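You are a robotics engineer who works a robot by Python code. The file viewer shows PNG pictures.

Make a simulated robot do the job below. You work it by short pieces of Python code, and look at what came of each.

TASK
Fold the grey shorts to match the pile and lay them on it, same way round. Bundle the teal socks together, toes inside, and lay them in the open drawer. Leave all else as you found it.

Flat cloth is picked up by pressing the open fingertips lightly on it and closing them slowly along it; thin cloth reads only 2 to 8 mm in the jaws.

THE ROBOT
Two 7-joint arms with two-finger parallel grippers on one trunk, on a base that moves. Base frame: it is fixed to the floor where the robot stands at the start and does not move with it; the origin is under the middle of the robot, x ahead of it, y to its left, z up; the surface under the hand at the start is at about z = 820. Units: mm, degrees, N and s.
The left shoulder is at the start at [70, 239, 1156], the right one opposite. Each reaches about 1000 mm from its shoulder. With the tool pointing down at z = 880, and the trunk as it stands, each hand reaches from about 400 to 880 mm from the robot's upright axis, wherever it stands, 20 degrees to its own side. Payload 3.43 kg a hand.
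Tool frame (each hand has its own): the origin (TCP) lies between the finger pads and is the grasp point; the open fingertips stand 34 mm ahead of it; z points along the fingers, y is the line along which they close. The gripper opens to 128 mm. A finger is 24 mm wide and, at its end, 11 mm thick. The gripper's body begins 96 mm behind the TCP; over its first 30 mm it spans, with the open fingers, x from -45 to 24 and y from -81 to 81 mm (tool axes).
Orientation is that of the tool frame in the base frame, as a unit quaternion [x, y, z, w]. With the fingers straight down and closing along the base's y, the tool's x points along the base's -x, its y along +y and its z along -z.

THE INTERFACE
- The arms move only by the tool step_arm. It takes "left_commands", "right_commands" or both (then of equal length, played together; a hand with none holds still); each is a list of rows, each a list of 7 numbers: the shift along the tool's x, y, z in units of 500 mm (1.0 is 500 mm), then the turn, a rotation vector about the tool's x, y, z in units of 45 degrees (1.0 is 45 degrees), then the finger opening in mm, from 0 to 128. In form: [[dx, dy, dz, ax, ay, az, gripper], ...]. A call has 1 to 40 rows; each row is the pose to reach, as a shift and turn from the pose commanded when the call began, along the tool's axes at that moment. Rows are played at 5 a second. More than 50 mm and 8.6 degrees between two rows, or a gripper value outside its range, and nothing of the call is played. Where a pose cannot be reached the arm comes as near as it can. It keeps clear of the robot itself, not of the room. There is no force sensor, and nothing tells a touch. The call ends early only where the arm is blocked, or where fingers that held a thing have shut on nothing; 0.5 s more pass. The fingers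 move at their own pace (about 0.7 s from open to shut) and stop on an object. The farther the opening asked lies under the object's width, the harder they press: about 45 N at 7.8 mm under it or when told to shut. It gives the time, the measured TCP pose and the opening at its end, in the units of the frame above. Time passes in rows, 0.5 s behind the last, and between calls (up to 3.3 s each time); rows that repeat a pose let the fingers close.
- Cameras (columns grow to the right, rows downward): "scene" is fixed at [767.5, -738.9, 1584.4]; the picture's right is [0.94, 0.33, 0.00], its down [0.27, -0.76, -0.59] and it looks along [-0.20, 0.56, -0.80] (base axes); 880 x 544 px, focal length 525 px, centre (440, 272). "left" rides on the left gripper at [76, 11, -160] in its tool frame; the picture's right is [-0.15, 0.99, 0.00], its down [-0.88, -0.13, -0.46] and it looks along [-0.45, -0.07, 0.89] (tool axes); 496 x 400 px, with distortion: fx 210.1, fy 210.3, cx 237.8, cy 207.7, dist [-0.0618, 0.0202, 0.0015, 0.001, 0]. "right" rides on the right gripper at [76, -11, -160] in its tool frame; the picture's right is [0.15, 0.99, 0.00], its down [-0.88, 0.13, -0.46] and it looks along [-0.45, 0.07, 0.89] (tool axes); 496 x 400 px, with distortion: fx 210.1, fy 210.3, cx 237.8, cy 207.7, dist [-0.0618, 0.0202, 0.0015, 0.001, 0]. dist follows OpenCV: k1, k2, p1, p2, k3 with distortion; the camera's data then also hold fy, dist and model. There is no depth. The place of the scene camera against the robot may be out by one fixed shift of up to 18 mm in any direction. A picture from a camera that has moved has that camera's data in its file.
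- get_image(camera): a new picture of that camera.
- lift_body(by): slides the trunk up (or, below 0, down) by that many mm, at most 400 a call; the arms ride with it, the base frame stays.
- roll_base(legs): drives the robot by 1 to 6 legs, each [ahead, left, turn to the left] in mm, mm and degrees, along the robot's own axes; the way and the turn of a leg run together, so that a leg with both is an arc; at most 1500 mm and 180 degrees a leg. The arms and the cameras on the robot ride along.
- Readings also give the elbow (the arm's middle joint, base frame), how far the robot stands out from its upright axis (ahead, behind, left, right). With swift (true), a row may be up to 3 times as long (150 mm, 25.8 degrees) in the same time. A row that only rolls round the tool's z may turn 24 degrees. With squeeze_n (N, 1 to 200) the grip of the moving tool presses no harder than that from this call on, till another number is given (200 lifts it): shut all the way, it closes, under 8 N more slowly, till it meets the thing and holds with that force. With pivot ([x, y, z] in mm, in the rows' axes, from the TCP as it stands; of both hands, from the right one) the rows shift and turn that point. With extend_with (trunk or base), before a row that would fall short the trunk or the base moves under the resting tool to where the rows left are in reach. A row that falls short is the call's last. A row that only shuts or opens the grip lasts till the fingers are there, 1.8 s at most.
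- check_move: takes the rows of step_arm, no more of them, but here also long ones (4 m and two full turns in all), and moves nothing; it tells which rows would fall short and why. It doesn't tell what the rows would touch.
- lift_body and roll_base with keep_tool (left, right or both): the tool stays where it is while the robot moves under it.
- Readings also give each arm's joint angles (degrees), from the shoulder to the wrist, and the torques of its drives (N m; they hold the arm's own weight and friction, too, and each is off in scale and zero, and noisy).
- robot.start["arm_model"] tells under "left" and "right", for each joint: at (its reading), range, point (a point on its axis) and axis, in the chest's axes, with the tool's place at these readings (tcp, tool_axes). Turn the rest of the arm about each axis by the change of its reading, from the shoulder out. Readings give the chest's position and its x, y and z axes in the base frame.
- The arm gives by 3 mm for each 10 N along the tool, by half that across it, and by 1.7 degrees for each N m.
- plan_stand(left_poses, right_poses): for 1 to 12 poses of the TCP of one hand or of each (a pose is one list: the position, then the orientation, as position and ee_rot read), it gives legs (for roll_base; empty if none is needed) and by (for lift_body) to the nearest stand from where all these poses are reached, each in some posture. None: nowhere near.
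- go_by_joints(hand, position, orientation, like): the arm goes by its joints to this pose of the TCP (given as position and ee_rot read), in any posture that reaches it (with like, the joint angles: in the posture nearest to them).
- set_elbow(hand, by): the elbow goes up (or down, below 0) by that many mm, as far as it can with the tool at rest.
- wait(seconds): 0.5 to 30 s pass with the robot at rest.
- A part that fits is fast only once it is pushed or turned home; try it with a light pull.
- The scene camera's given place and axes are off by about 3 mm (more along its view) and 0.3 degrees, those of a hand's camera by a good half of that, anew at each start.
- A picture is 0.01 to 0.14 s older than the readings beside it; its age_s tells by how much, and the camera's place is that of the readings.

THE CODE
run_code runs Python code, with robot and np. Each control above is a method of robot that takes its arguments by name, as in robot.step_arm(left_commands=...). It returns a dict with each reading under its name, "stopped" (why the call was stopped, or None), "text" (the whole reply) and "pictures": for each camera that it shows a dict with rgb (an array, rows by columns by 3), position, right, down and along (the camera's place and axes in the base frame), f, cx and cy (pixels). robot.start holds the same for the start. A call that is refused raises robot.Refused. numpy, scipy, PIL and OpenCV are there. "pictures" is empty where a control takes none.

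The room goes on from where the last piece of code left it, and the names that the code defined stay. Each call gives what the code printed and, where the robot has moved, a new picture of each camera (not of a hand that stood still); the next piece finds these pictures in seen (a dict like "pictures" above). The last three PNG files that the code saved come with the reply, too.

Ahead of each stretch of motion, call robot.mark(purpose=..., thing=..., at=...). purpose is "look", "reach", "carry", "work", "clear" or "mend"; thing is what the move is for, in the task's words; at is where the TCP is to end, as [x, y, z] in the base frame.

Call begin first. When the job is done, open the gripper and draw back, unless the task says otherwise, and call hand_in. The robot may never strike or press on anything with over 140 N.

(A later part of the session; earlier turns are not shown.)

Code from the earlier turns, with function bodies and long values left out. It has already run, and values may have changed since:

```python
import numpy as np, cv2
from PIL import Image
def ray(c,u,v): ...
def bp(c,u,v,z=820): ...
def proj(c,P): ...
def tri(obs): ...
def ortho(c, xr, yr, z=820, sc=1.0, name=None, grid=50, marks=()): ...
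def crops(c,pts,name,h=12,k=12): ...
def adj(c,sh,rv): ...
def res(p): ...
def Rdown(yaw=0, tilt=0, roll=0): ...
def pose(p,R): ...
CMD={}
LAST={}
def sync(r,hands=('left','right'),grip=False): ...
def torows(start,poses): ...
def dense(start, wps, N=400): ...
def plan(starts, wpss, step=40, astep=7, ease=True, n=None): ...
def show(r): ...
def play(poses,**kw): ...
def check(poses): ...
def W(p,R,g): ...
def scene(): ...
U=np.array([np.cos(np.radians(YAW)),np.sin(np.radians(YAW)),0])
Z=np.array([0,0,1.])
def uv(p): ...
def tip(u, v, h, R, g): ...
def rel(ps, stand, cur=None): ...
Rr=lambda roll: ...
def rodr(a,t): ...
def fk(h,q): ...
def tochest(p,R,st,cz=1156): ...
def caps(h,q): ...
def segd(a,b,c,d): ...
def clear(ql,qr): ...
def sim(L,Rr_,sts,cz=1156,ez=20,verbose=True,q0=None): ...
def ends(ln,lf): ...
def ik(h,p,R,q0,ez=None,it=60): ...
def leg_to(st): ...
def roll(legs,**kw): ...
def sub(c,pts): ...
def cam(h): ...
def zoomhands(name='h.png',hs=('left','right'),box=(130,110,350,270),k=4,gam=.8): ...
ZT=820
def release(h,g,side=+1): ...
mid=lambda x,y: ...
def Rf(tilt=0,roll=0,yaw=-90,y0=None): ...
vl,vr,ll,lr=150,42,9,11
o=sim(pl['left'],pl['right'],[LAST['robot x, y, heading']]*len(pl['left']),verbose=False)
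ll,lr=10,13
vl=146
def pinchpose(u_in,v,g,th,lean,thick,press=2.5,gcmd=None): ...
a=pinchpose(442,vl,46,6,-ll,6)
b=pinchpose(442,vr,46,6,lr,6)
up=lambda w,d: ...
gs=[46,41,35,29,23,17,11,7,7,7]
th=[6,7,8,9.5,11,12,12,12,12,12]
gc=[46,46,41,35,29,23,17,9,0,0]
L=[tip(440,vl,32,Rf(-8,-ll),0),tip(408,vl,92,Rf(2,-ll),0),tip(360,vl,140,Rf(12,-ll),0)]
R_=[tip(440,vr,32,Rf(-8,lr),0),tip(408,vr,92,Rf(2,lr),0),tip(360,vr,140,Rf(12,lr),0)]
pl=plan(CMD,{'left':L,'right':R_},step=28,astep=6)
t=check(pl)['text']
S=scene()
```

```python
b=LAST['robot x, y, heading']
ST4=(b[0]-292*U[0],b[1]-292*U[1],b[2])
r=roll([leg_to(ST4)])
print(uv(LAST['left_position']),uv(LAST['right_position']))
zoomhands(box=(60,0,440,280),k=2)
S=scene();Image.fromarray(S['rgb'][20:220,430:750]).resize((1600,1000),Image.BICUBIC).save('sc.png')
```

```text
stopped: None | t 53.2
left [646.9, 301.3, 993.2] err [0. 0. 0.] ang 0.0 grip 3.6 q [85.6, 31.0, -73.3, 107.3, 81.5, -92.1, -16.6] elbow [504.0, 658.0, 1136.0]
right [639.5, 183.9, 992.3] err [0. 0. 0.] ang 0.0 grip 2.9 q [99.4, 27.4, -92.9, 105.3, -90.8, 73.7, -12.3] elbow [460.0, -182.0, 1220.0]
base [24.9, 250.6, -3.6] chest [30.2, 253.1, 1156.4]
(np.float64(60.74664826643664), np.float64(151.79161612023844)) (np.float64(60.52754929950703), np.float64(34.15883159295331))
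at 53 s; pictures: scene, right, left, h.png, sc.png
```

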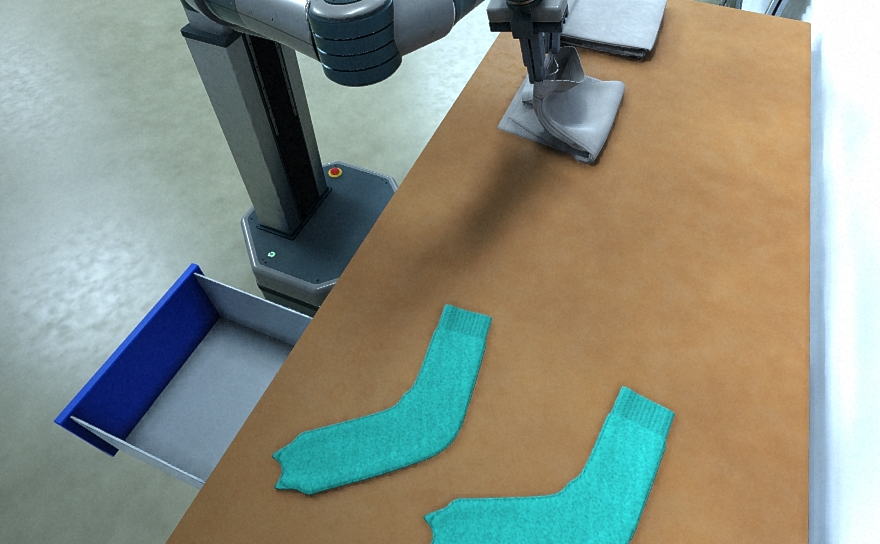

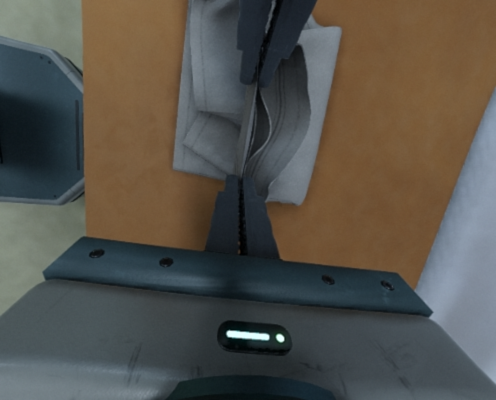

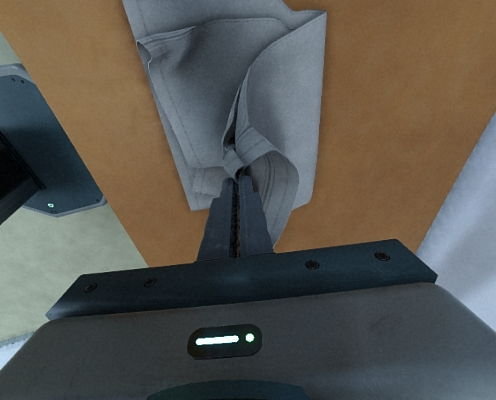

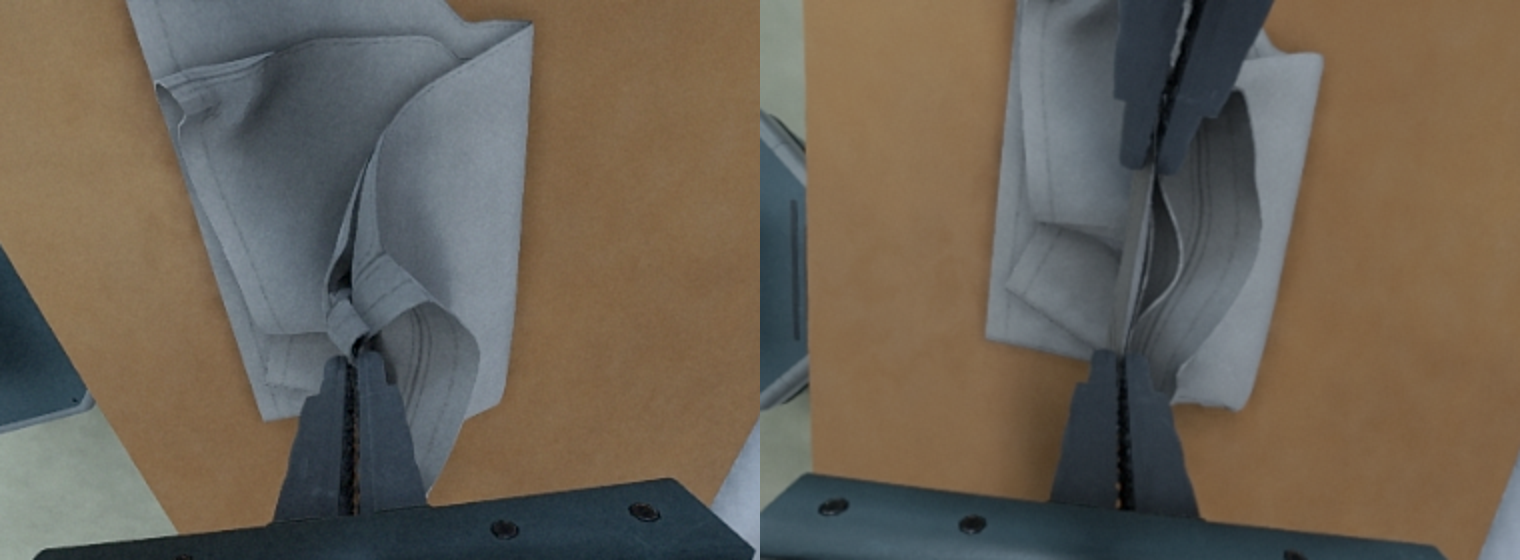

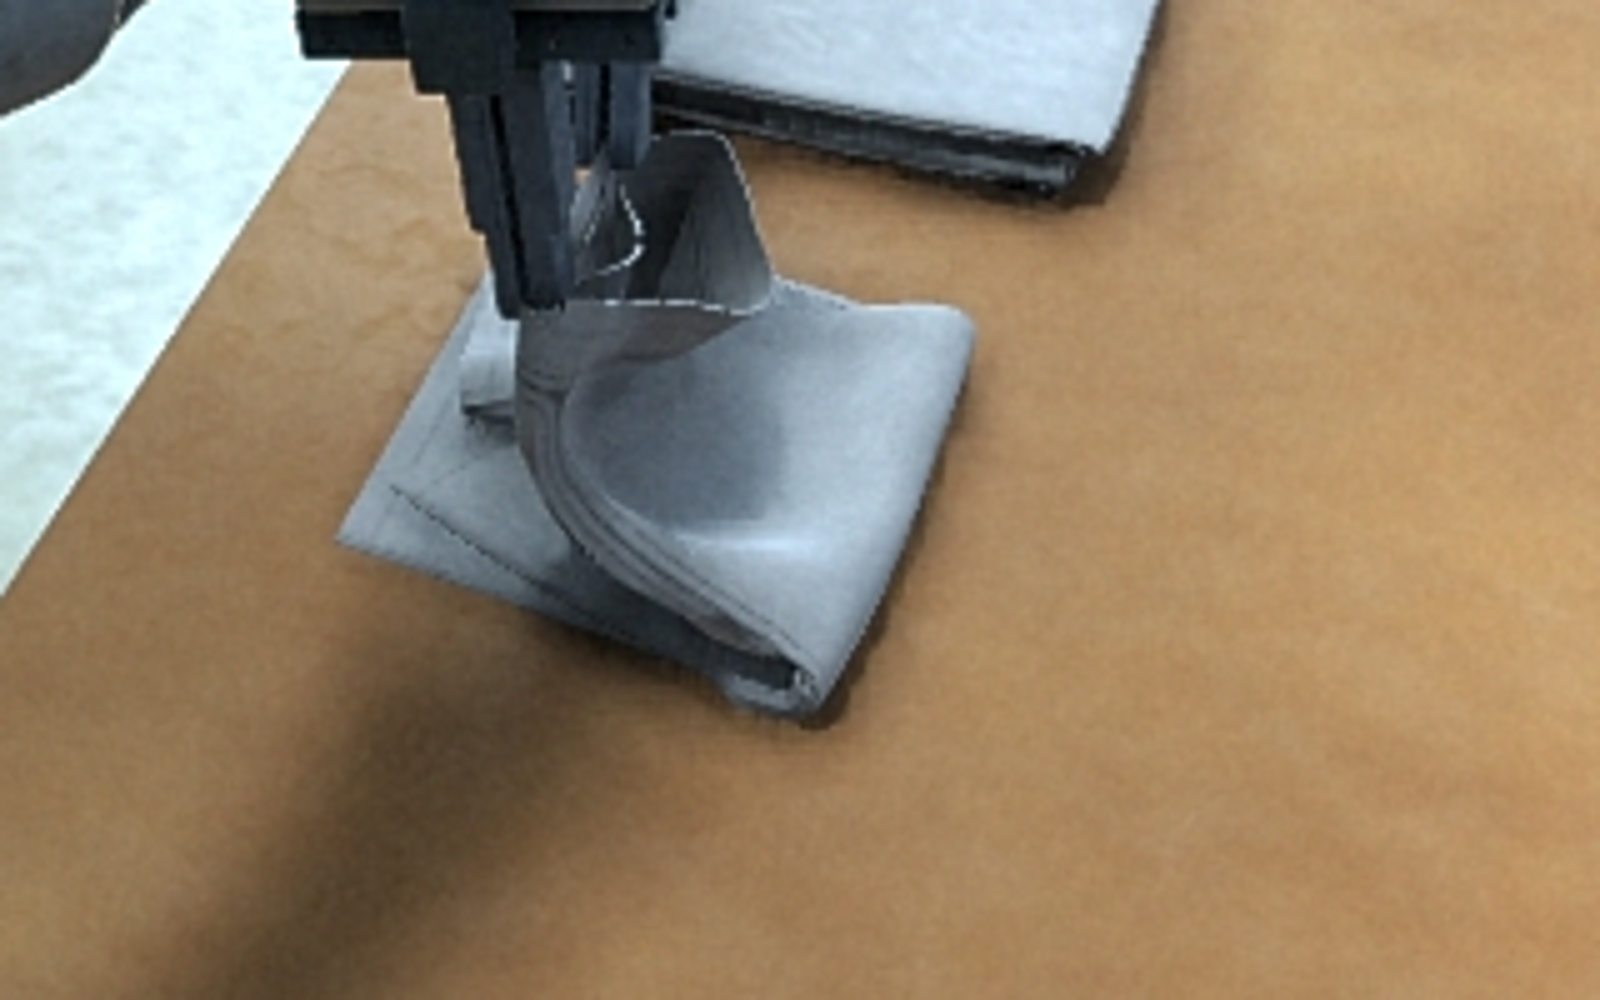

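```python
cl,cr=cam('left'),cam('right')
print('fold R',[np.round(uv(bp(cr,*p,830))) for p in[(302,203),(320,130),(341,30)]],'fold L',[np.round(uv(bp(cl,*p,830))) for p in[(326,13),(320,110),(311,200)]])
print('hem',[np.round(uv(bp(cr,*p,822))) for p in[(173,169),(180,75)]],[np.round(uv(bp(cl,*p,822))) for p in[(191,210),(123,0)]])
ortho(S,(480,880),(80,560),z=826,sc=2.5,name='o1.png')
for h in('left','right'): print(uv(CMD[h][0]+CMD[h][1].apply([0,0,34])))
```

```text
fold R [array([226.,   7.]), array([231., 135.]), array([232., 287.])] fold L [array([231., 281.]), array([232., 167.]), array([227.,  -1.])]
hem [array([-1., 40.]), array([ -1., 172.])] [array([-1., 41.]), array([  3., 319.])]
(np.float64(67.63927451951659), np.float64(145.9309180360285))
(np.float64(67.3841657938979), np.float64(41.91122163667849))
at 53 s; pictures: o1.png
```

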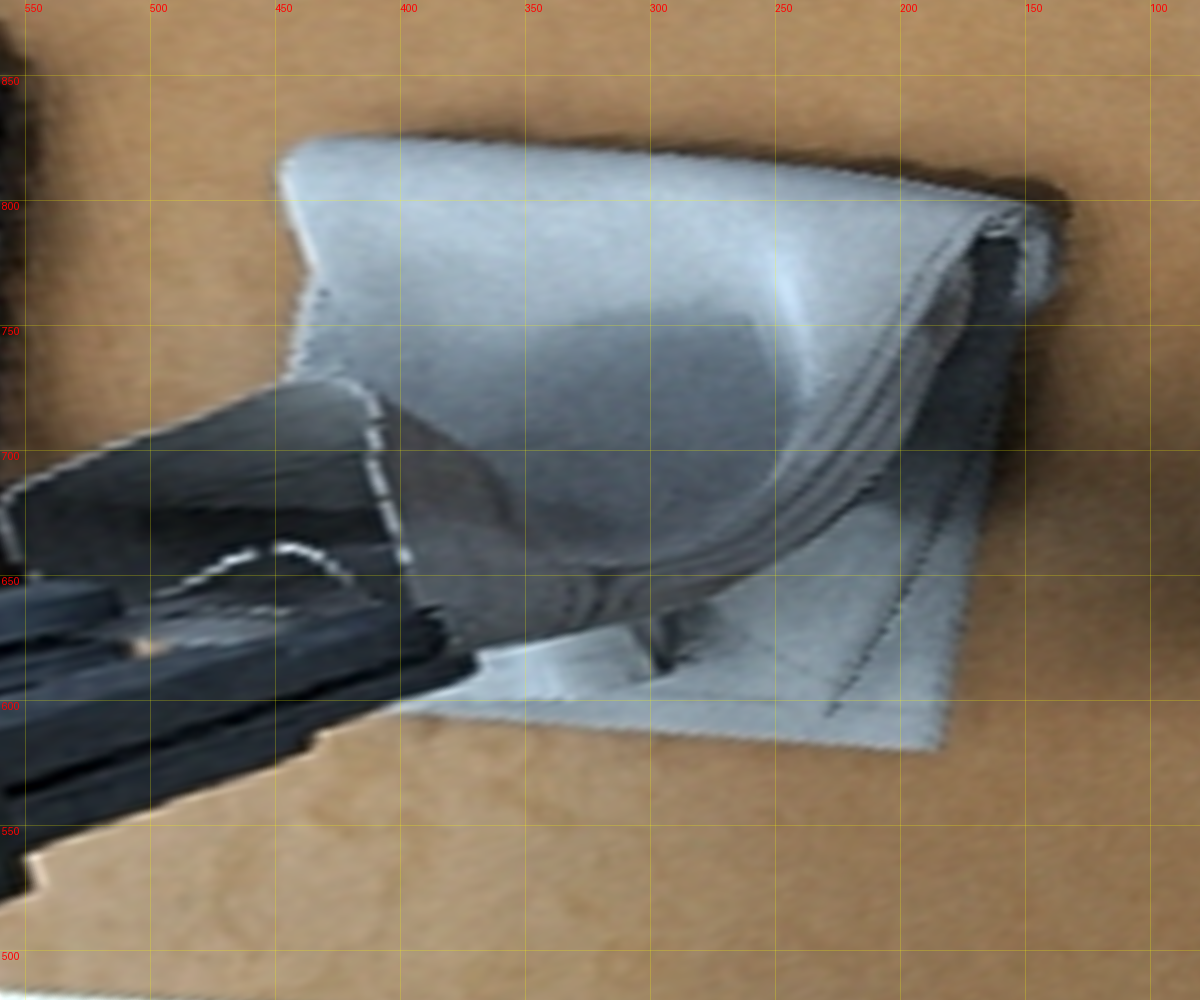

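```python
L=[tip(18,vl,112,Rf(24,-ll),0),tip(-26,vl,66,Rf(33,-ll),0),tip(-45,vl,20,Rf(36,-ll),0)]
R_=[tip(18,vr,112,Rf(24,lr),0),tip(-26,vr,66,Rf(33,lr),0),tip(-45,vr,20,Rf(36,lr),0)]
pl=plan(CMD,{'left':L,'right':R_},step=24,astep=6)
t=check(pl)['text'];assert 'every row' in t,t
r=play(pl)
zoomhands(box=(100,0,440,280),k=3)
S=scene();Image.fromarray(S['rgb'][20:220,430:750]).resize((1600,1000),Image.BICUBIC).save('sc.png')
ortho(S,(460,880),(80,560),z=832,sc=2.5,name='o1.png')
```

```text
stopped: None | t 56.5
left [522.8, 308.9, 866.6] err [ 1.1 -0.2 -0.5] ang 0.1 grip 3.6 q [68.7, 34.8, -88.8, 142.2, 33.0, -95.2, 8.6] elbow [468.0, 684.0, 1027.0]
right [515.9, 191.7, 866.0] err [ 1.2 -0.  -0.8] ang 0.1 grip 2.9 q [85.2, 25.7, -107.3, 139.0, -145.9, 85.2, 26.0] elbow [468.0, -172.0, 1117.0]
base [24.9, 250.6, -3.6] chest [30.3, 253.2, 1160.1]
at 57 s; pictures: scene, right, left, sc.png, o1.png
```

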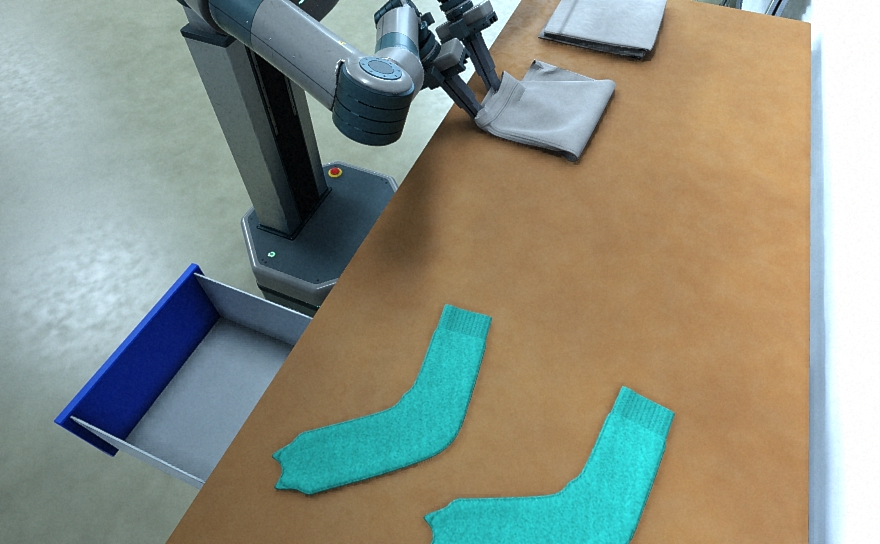

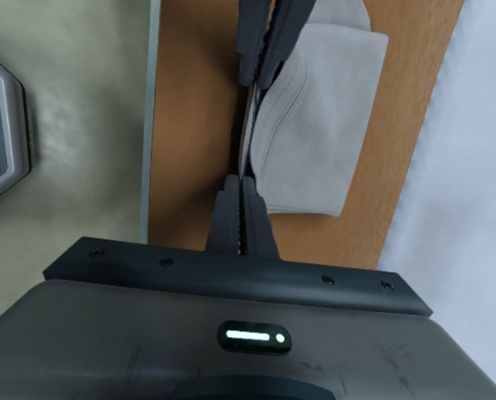

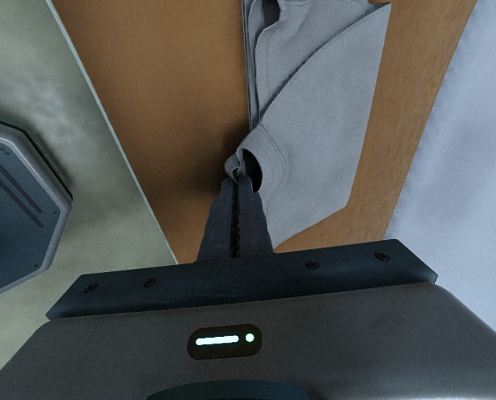

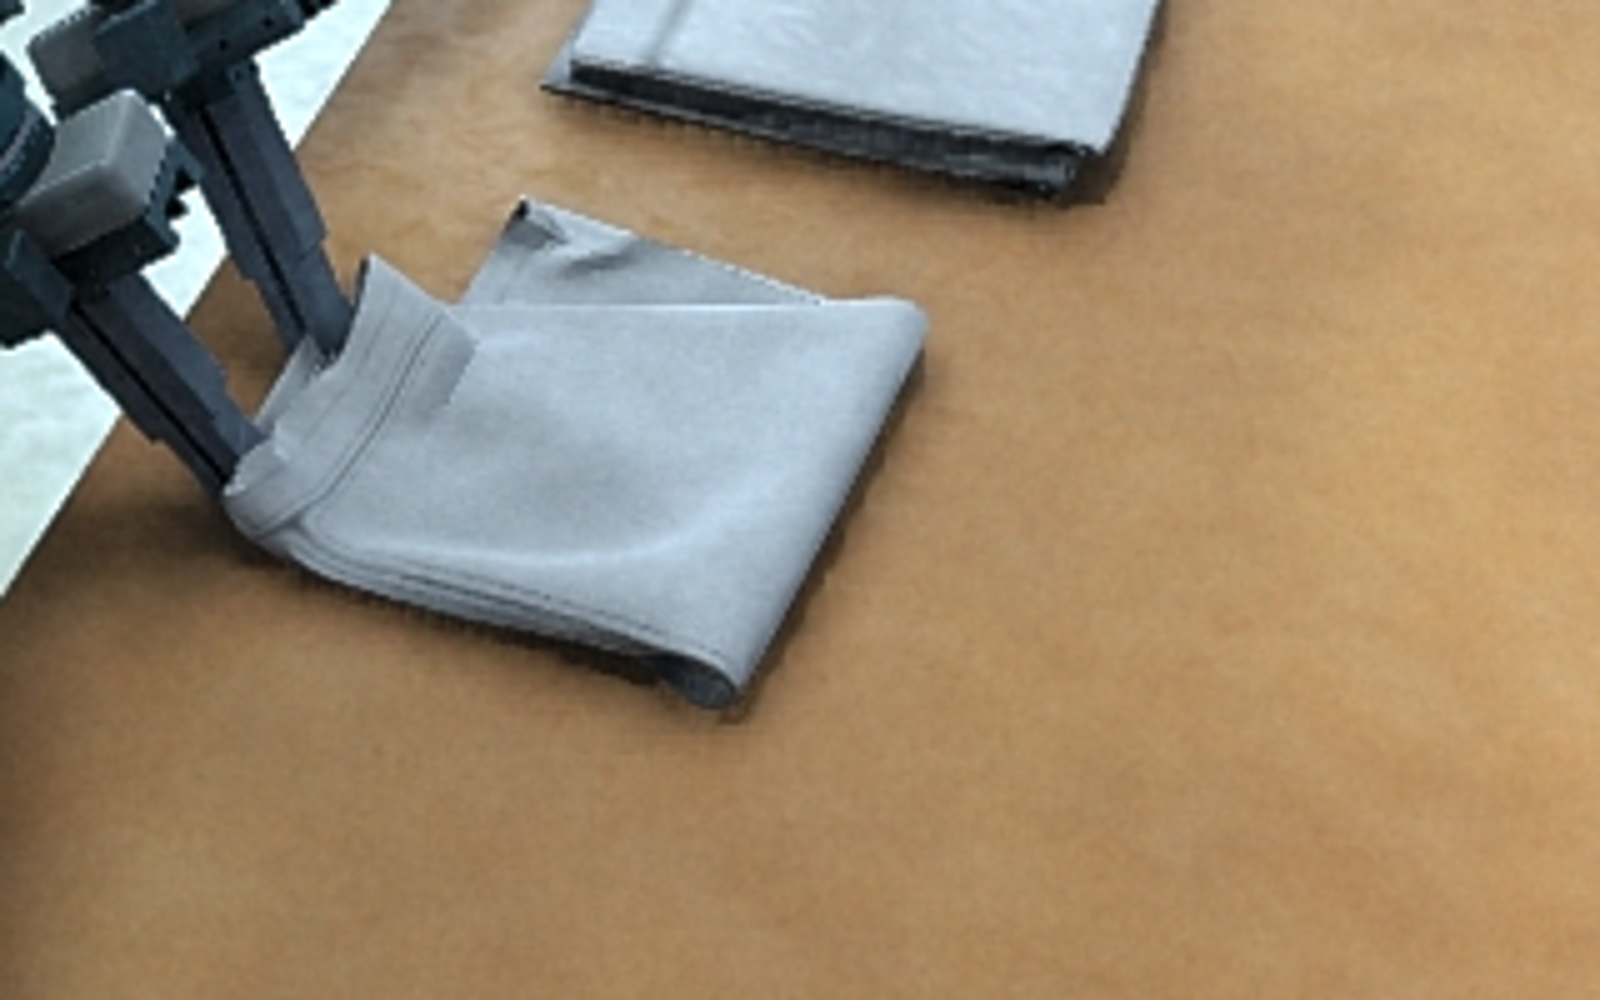

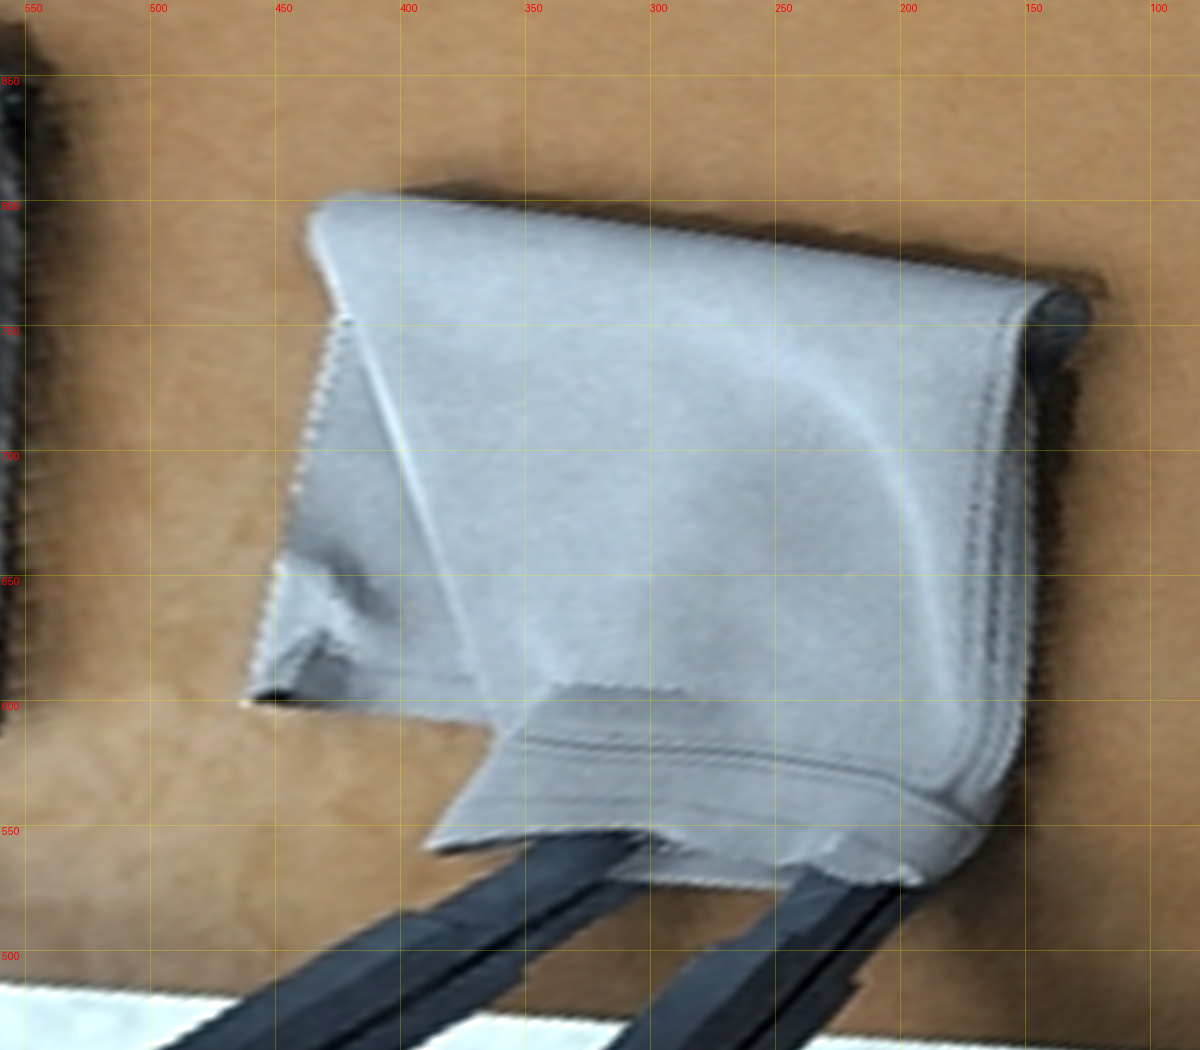

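```python
def release2(h,g,side):
    p,R,_=CMD[h]; return W(p-side*R.apply([0,1,0])*(g-4)/2+3*Z,R,g)
a=release2('left',22,+1);b=release2('right',22,+1)
print(CMD['left'][1].apply([0,1,0]))
pl={'left':[W((CMD['left'][0]+a[0])/2,a[1],13),a],'right':[W((CMD['right'][0]+b[0])/2,b[1],13),b]}
p2=plan({'left':a,'right':b},{'left':[tip(-84,vl,38,Rf(27,-ll),24),tip(-88,vl+4,85,Rf(17,-ll),30),tip(-10,180,140,Rf(8,-7),45),tip(190,240,105,Rf(-8,0),56)],
                              'right':[tip(-84,vr,38,Rf(27,lr),24),tip(-88,vr,85,Rf(17,lr),30),tip(-10,vr,140,Rf(8,9),45),tip(178,45,105,Rf(-8,0),56)]},step=36,astep=6)
pl={h:pl[h]+p2[h] for h in pl}
t=check(pl)['text'];print(t,len(pl['left']));assert 'every row' in t
o=sim(pl['left'],pl['right'],[LAST['robot x, y, heading']]*len(pl['left']),verbose=False);print(o[:,4].min())
robot.mark(purpose='clear',thing='grey shorts',at=[float(x) for x in pl['left'][6][0]])
n=7
r=play({h:pl[h][:n] for h in pl})
S=scene();Image.fromarray(S['rgb'][20:220,430:750]).resize((1600,1000),Image.BICUBIC).save('sc.png')
rest={h:pl[h][n:] for h in pl}
```

```text
[ 0.81 -0.05  0.59]
left hand would fall short: row 4 (row 4: joint 4 at its end (1 is at the shoulder); short by 19.0 mm and 4.0 degrees; another posture of the arm reaches the last pose; with extend_with the robot looks for a place from which the rows are in reach) 16
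Traceback (most recent call last):
  File "code34", line 10, in <module>
    t=check(pl)['text'];print(t,len(pl['left']));assert 'every row' in t
                                                        ^^^^^^^^^^^^^^^^
AssertionError
at 57 s; pictures: scene
```

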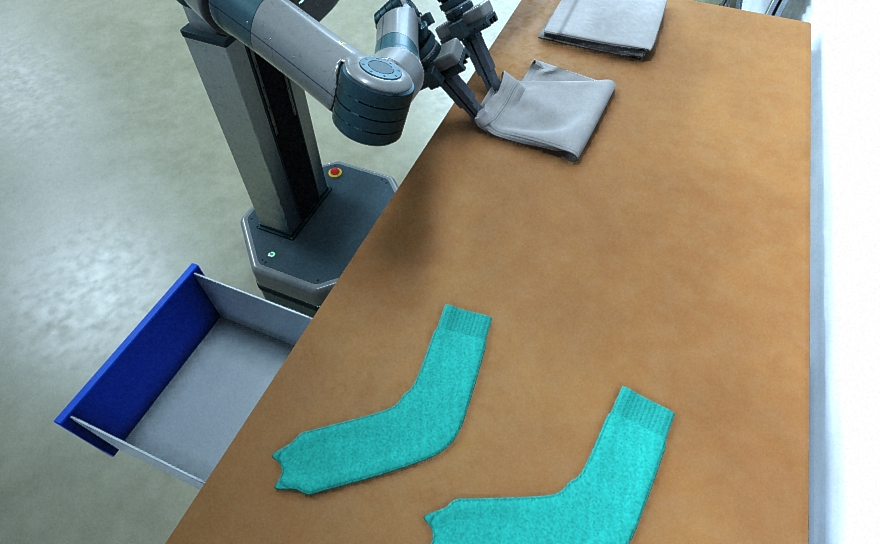

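```python
def tipof(w): p=w[0]+w[1].apply([0,0,34]); return (*np.round(uv(p),1),round(p[2]-ZT,1))
print(tipof(a))
a=tip(-53,vl,18,Rf(33,-ll),22);b=tip(-53,vr,18,Rf(33,lr),22)
pl={'left':[tip(-49,vl,19,Rf(35,-ll),13),a],'right':[tip(-49,vr,19,Rf(35,lr),13),b]}
p2=plan({'left':a,'right':b},{'left':[tip(-86,vl,34,Rf(23,-ll),24),tip(-92,vl+4,85,Rf(13,-ll),30),tip(-10,180,135,Rf(5,-7),45),tip(190,240,105,Rf(-8,0),56)],
                              'right':[tip(-86,vr,34,Rf(23,lr),24),tip(-92,vr,85,Rf(13,lr),30),tip(-10,vr,135,Rf(5,9),45),tip(178,45,105,Rf(-8,0),56)]},step=36,astep=6)
pl={h:pl[h]+p2[h] for h in pl}
t=check(pl)['text'];print(t,len(pl['left']));assert 'every row' in t
o=sim(pl['left'],pl['right'],[LAST['robot x, y, heading']]*len(pl['left']),verbose=False);print(o[:,4].min())
robot.mark(purpose='clear',thing='grey shorts',at=[float(x) for x in pl['left'][-1][0]])
r=play(pl)
cl,cr=cam('left'),cam('right')
a=ortho(cl,(470,860),(100,500),z=835,sc=2.2);b=ortho(cr,(470,860),(100,500),z=835,sc=2.2)
Image.fromarray(np.hstack([a,b])).save('o2.png')
S=scene();Image.fromarray(S['rgb'][20:220,430:750]).resize((1600,1000),Image.BICUBIC).save('sc.png')
```

```text
(np.float64(-52.3), np.float64(146.0), np.float64(17.7))
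every row is in reach 17
29.7622797031259
stopped: None | t 60.5
left [787.6, 382.8, 957.7] err [ 1.6  1.6 -1. ] ang 0.4 grip 54.7 q [88.3, 17.6, -77.7, 53.2, 86.3, -105.0, -54.1] elbow [533.0, 562.0, 1152.0]
right [763.8, 187.5, 958.1] err [ 1.7  0.2 -0.6] ang 0.3 grip 55.9 q [95.2, 2.7, -95.5, 45.8, -77.1, 95.3, -46.9] elbow [509.0, -4.0, 1193.0]
base [24.9, 250.6, -3.6] chest [32.1, 253.4, 1156.9]
at 61 s; pictures: scene, right, left, o2.png, sc.png
```

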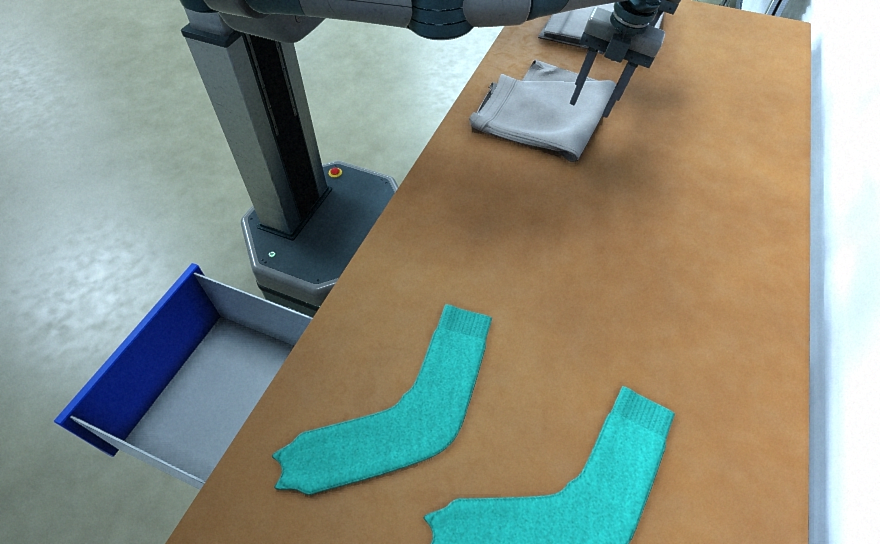

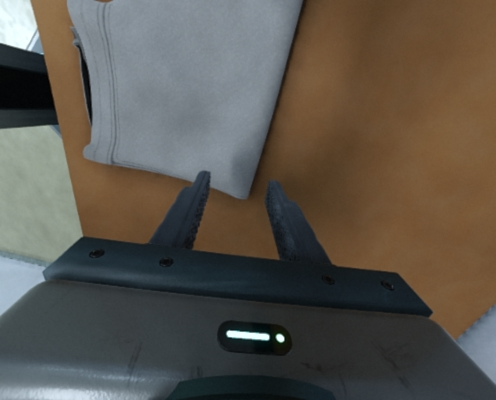

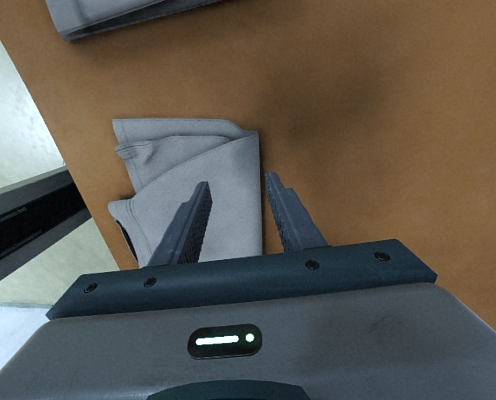

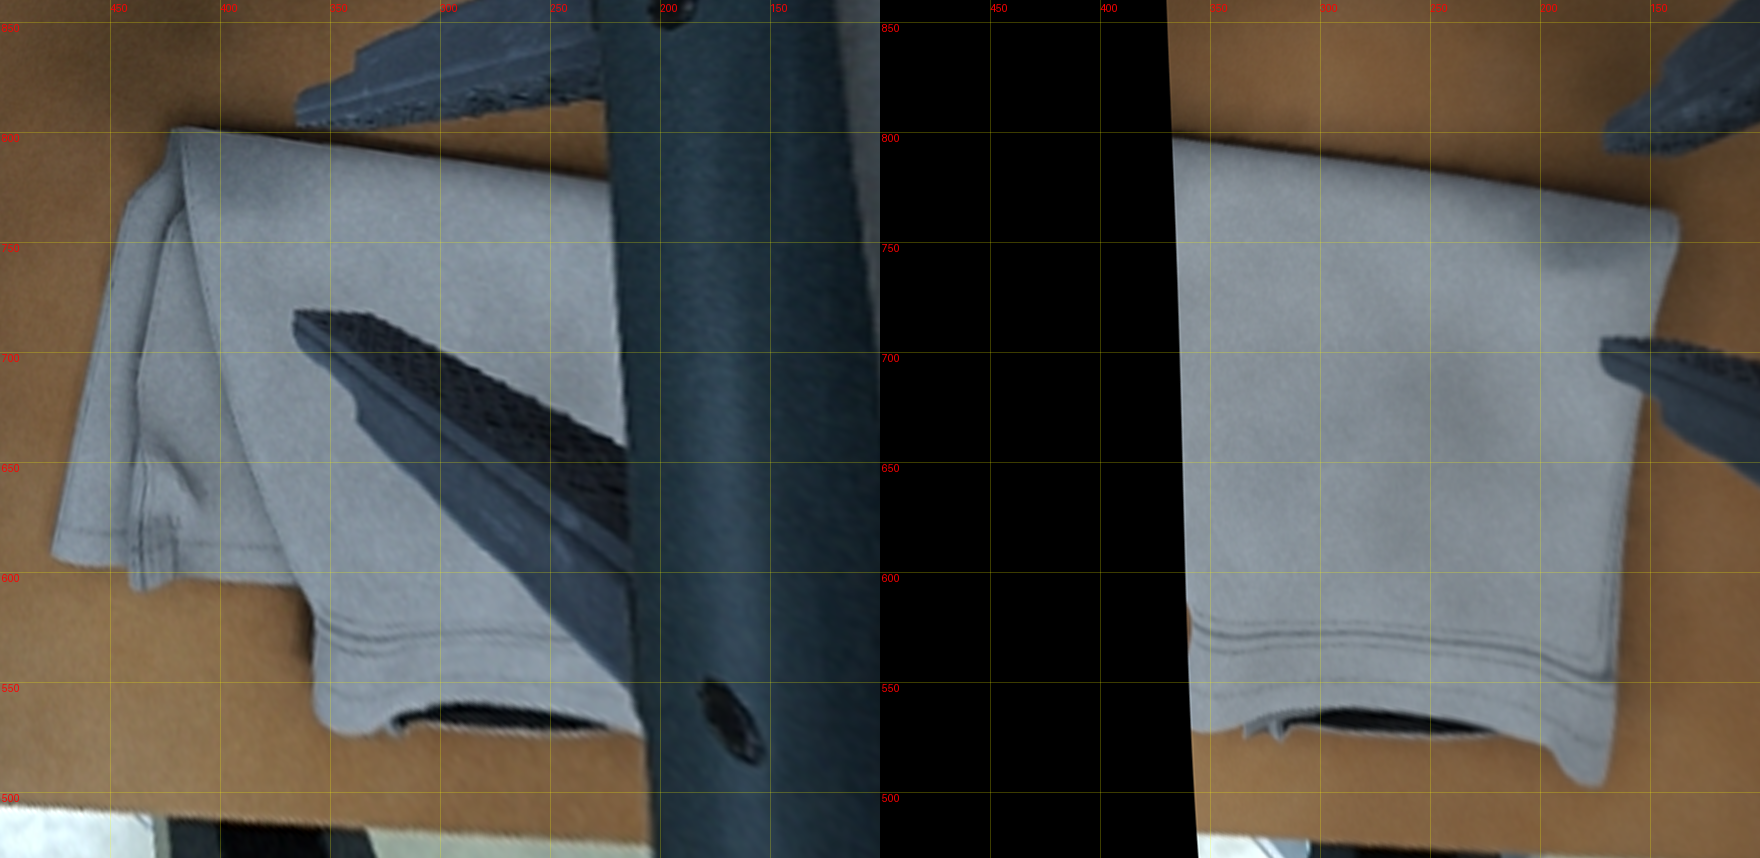

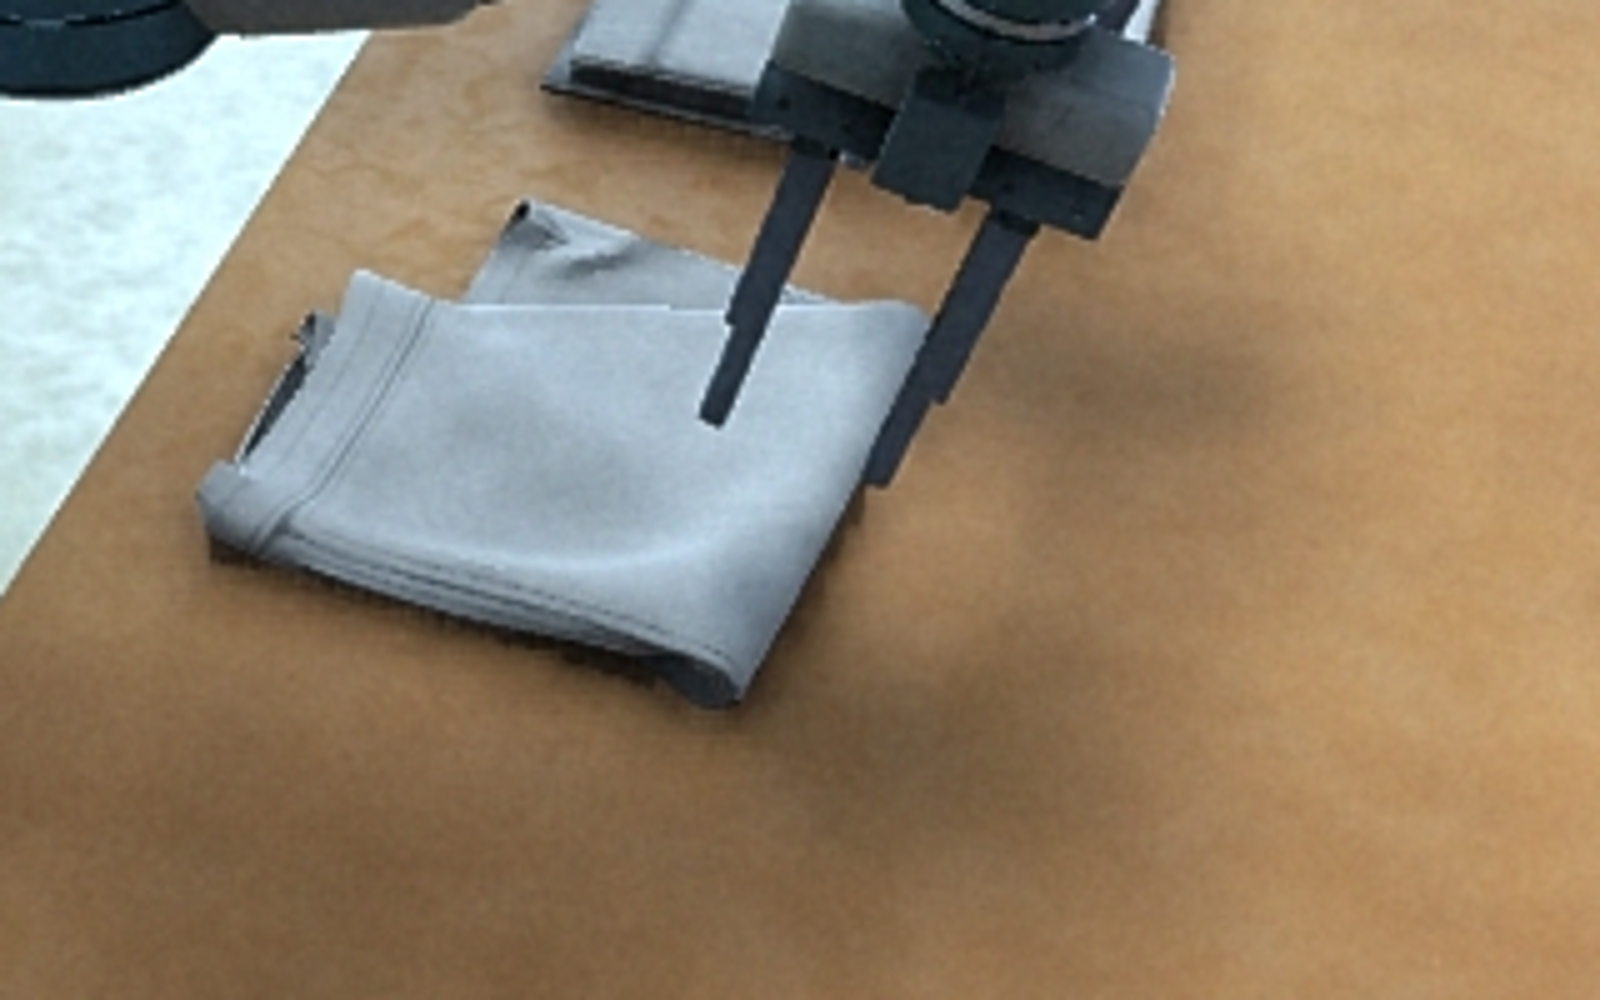

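```python
def tipw(xy,h,R,g): return W(np.array([xy[0],xy[1],ZT+h])-R.apply([0,0,34]),R,g)
def dirv(a): return np.array([np.cos(np.radians(a)),np.sin(np.radians(a))])
YG=-7.8
EL=np.array([797.5,378.]);ER=np.array([771.5,188.])
def pinch(E,yawout,depth,g,th,thick,press=2.0,gcmd=None,lean=0,yaw=-90):
    h=thick-g/2*np.sin(np.radians(th))+12*np.sin(np.radians(abs(lean)))-press
    return tipw(E+dirv(yawout)*(-depth+g/2*np.cos(np.radians(th))),h,Rf(-th,lean,yaw,yawout),g if gcmd is None else gcmd)
# where the fold-edge points must end on the pile
C0=np.array([764,139.]);C1=np.array([863,562.]);dA=4.2
R2d=lambda a:np.array([[np.cos(np.radians(a)),-np.sin(np.radians(a))],[np.sin(np.radians(a)),np.cos(np.radians(a))]])
FL=C1+R2d(dA)@(EL-C0);FR=C1+R2d(dA)@(ER-C0);YP=YG+dA
print(FL,FR,YP)
def lay(back,h,tl,g=0): return [tipw(F-dirv(YP)*back,h,Rf(tl,0,-90,YP),g) for F in(FL,FR)]
cur=tuple(LAST['robot x, y, heading'])
for bx,by,cz in [(200,640,1156),(200,640,1300),(230,620,1340),(170,660,1300)]:
    ST5=(bx,by,YP)
    P=[lay(320,310,0),lay(290,275,0),lay(210,205,-8),lay(110,115,-20),lay(25,42,-30),lay(-15,75,-28,40)]
    print(ST5,cz);sim([p[0] for p in P],[p[1] for p in P],[ST5]*6,cz)
```

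```text
[878.91 802.81] [866.89 611.42] -3.5999999999999996
(200, 640, -3.5999999999999996) 1156
[124.  48. -81. 134. 131. -98.   1.] [121.  15. -80. 120. -54.  90.  18.] err 0 0 marg 10 24 clear 36
[121.  48. -87. 133. 124. -94.  -3.] [117.  15. -83. 120. -60.  89.  16.] err 0 0 marg 11 24 clear 36
[111.  45. -94. 120. 116. -94. -15.] [107.  16. -89. 107. -65.  90.   2.] err 0 0 marg 21 25 clear 36
[ 101.   35. -102.   92.  115.  -95.  -35.] [ 100.   10. -101.   80.  -60.   91.  -23.] err 0 0 marg 20 24 clear 36
[  92.   20. -108.   55.  118. -103.  -57.] [  90.   -6. -109.   33.  -56.  104.  -52.] err 0 0 marg 12 11 clear 36
[  94.   14. -108.   41.  118. -107.  -64.] [  89.  -15. -105.    9.  -63.  112.  -64.] err 0 11 marg 8 3 clear 40
(200, 640, -3.5999999999999996) 1300
[106.  49. -85. 144. 110. -90.   8.] [104.  12. -85. 131. -74.  87.  29.] err 17 0 marg 0 13 clear 36
[104.  49. -93. 143. 102. -88.   4.] [102.  13. -90. 128. -79.  85.  24.] err 0 0 marg 1 16 clear 36
[ 96.  46. -99. 124.  99. -85. -13.] [ 95.  15. -98. 111. -79.  81.   4.] err 0 0 marg 20 33 clear 36
[  88.   34. -104.   90.  105.  -86.  -37.] [  88.    9. -105.   77.  -70.   83.  -26.] err 0 0 marg 29 32 clear 36
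[  79.   15. -105.   43.  110.  -97.  -64.] [  74.  -17. -102.    5.  -73.  102.  -68.] err 0 9 marg 18 3 clear 39
[  80.    9. -103.   28.  107. -101.  -72.] [  78.  -16. -100.    5.  -73.  102.  -68.] err 0 27 marg 14 3 clear 47
(230, 620, -3.5999999999999996) 1340
[101.  53. -87. 144. 104. -89.  10.] [102.   7. -89. 134. -80.  84.  37.] err 68 0 marg 0 10 clear 31
[100.  53. -96. 144.  95. -86.   6.] [ 99.   9. -94. 131. -85.  82.  32.] err 41 0 marg 0 13 clear 42
[  92.   49. -101.  129.   93.  -83.  -11.] [  93.   12. -101.  114.  -84.   78.   10.] err 0 0 marg 15 30 clear 36
[  84.   38. -105.   95.  101.  -83.  -35.] [  85.    8. -107.   80.  -73.   79.  -21.] err 0 0 marg 32 31 clear 36
[  76.   20. -105.   51.  107.  -92.  -61.] [ 71. -16. -98.  10. -77.  98. -63.] err 0 0 marg 23 7 clear 36
[  78.   17. -104.   43.  108.  -95.  -65.] [ 74. -14. -96.  15. -78.  99. -61.] err 0 15 marg 20 9 clear 42
(170, 660, -3.5999999999999996) 1300
[105.  46. -87. 141. 108. -90.   6.] [105.  16. -87. 129. -74.  87.  22.] err 0 0 marg 3 15 clear 36
[103.  46. -93. 138. 101. -87.   1.] [102.  17. -91. 126. -79.  85.  18.] err 0 0 marg 6 18 clear 36
[ 96.  42. -99. 118.  99. -85. -15.] [ 96.  18. -99. 107. -79.  82.  -2.] err 0 0 marg 26 33 clear 36
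[  88.   30. -104.   82.  106.  -87.  -40.] [  88.    9. -105.   71.  -69.   85.  -32.] err 0 0 marg 28 30 clear 36
[  75.    1.  -96.   11.   99. -104.  -80.] [  75.  -16. -104.    2.  -70.  102.  -71.] err 0 30 marg 9 0 clear 48
[  78.    2.  -93.   14.   96. -104.  -78.] [  78.  -16. -102.    2.  -72.  102.  -72.] err 18 47 marg 11 0 clear 53
at 61 s; pictures: none, as the robot has not moved
```

```python
D=35
a=pinch(EL,YG,D,50,10,12);b=pinch(ER,YG,D,50,10,12)
pl=plan(CMD,{'left':[up(a,35),a],'right':[up(b,35),b]},step=28)
t=check(pl)['text'];assert 'every row' in t,t
robot.mark(purpose='reach',thing='grey shorts',at=[float(x) for x in a[0]])
r=play(pl)
zoomhands(box=(130,80,350,260))
```

```text
stopped: None | t 62.2
left [794.5, 379.9, 859.8] err [1.4 1.3 0.7] ang 0.3 grip 50.0 q [82.2, 14.5, -81.0, 46.0, 84.0, -98.3, -63.0] elbow [534.0, 538.0, 1104.0]
right [769.0, 188.4, 861.8] err [ 1.9 -0.2  2.7] ang 0.3 grip 50.5 q [87.6, -0.3, -97.4, 38.1, -79.3, 90.5, -47.6] elbow [510.0, 19.0, 1134.0]
base [24.9, 250.6, -3.6] chest [31.0, 253.4, 1155.8]
at 62 s; pictures: scene, right, left, h.png
```

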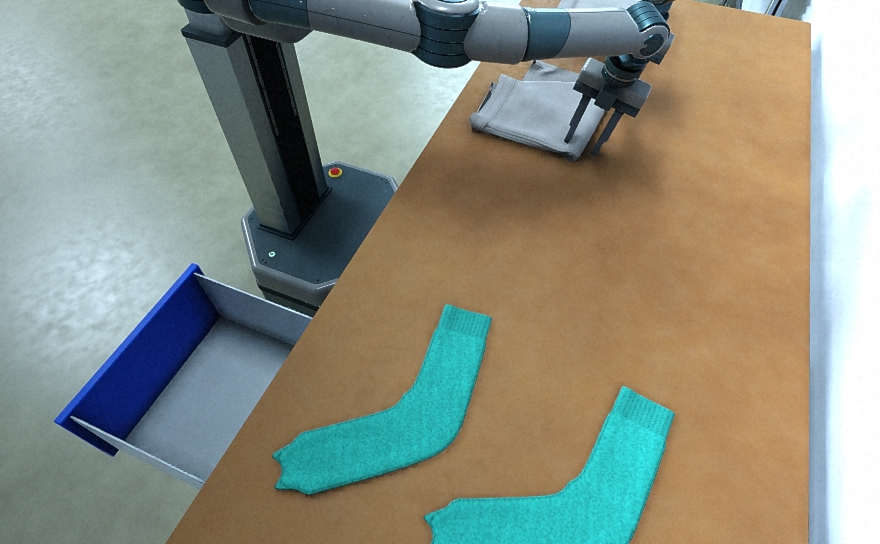

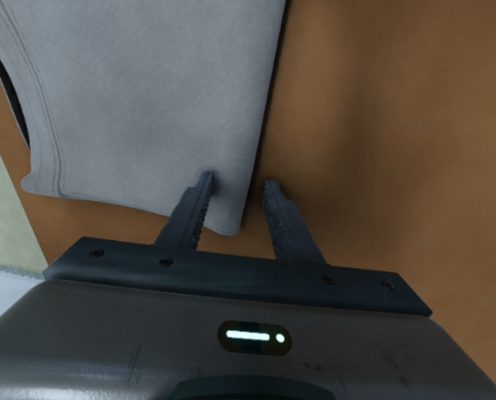

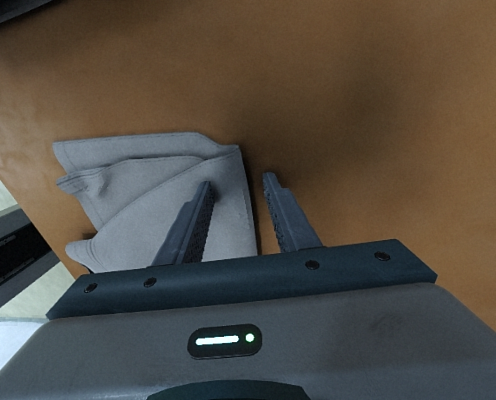

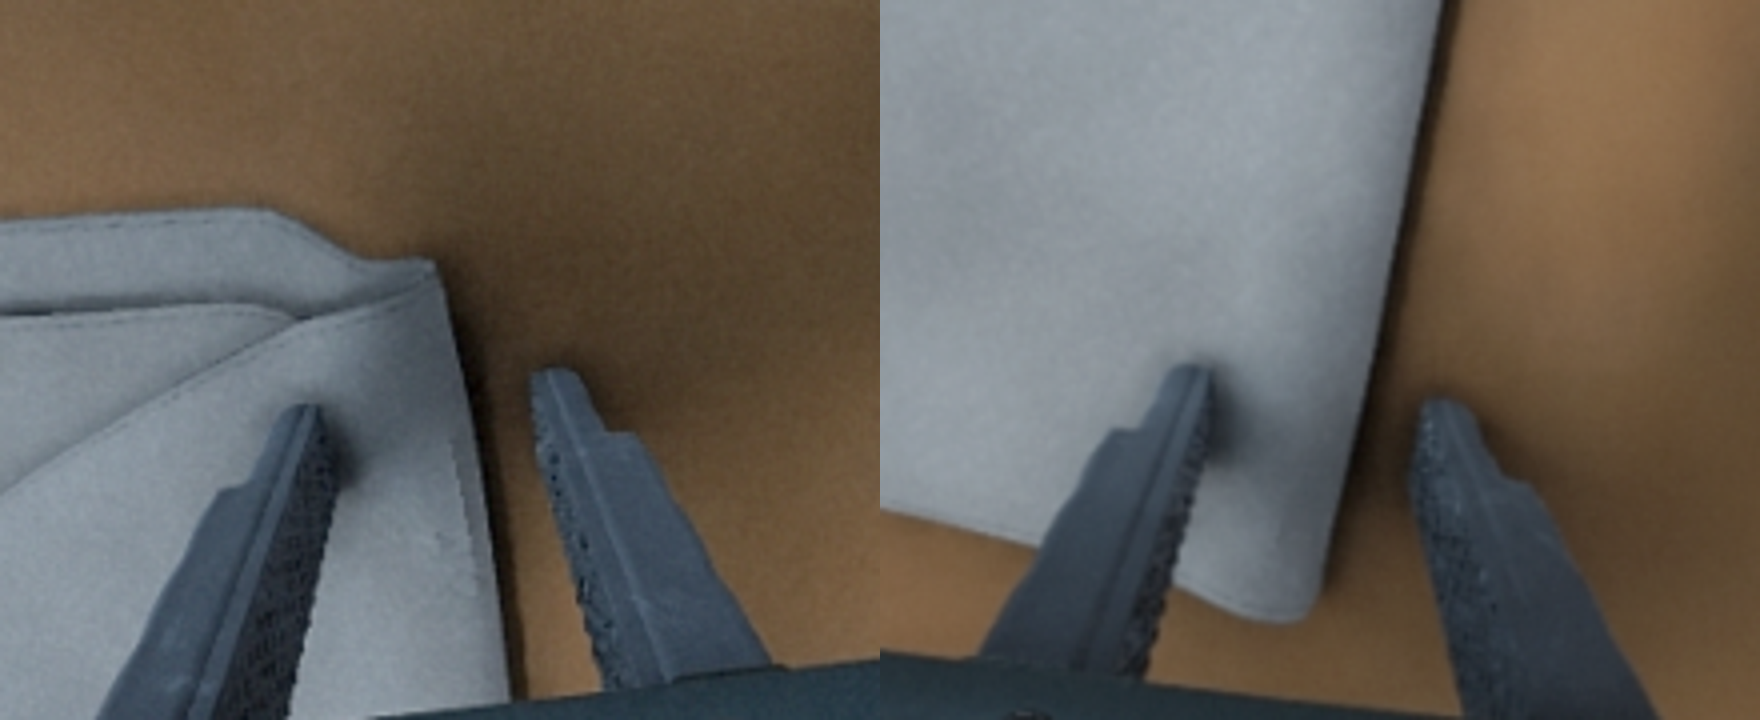

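```python
gs=[44,38,32,26,20,15,13,13,13]; th=[11.5,13,14.5,16,17,18,18,18,18]
gc=[50,44,38,32,26,19,12,0,0]
pl={'left':[pinch(EL,YG,D,g,t,11,gcmd=c) for g,t,c in zip(gs,th,gc)],'right':[pinch(ER,YG,D,g,t,12,gcmd=c) for g,t,c in zip(gs,th,gc)]}
t=check(pl)['text'];assert 'every row' in t,t
r=play(pl,squeeze_n=28)
zoomhands(box=(130,80,350,260))
```

```text
stopped: None | t 65.4
left [781.2, 381.5, 862.8] err [1.8 1.  3.5] ang 0.4 grip 7.8 q [82.5, 8.5, -81.3, 32.1, 85.6, -105.0, -70.4] elbow [537.0, 493.0, 1109.0]
right [756.5, 191.5, 864.9] err [3.1 1.  4.6] ang 0.1 grip 8.4 q [85.8, -8.7, -97.7, 17.5, -75.3, 99.2, -59.3] elbow [503.0, 82.0, 1125.0]
base [24.9, 250.6, -3.6] chest [29.7, 253.2, 1159.3]
at 65 s; pictures: scene, right, left, h.png
```

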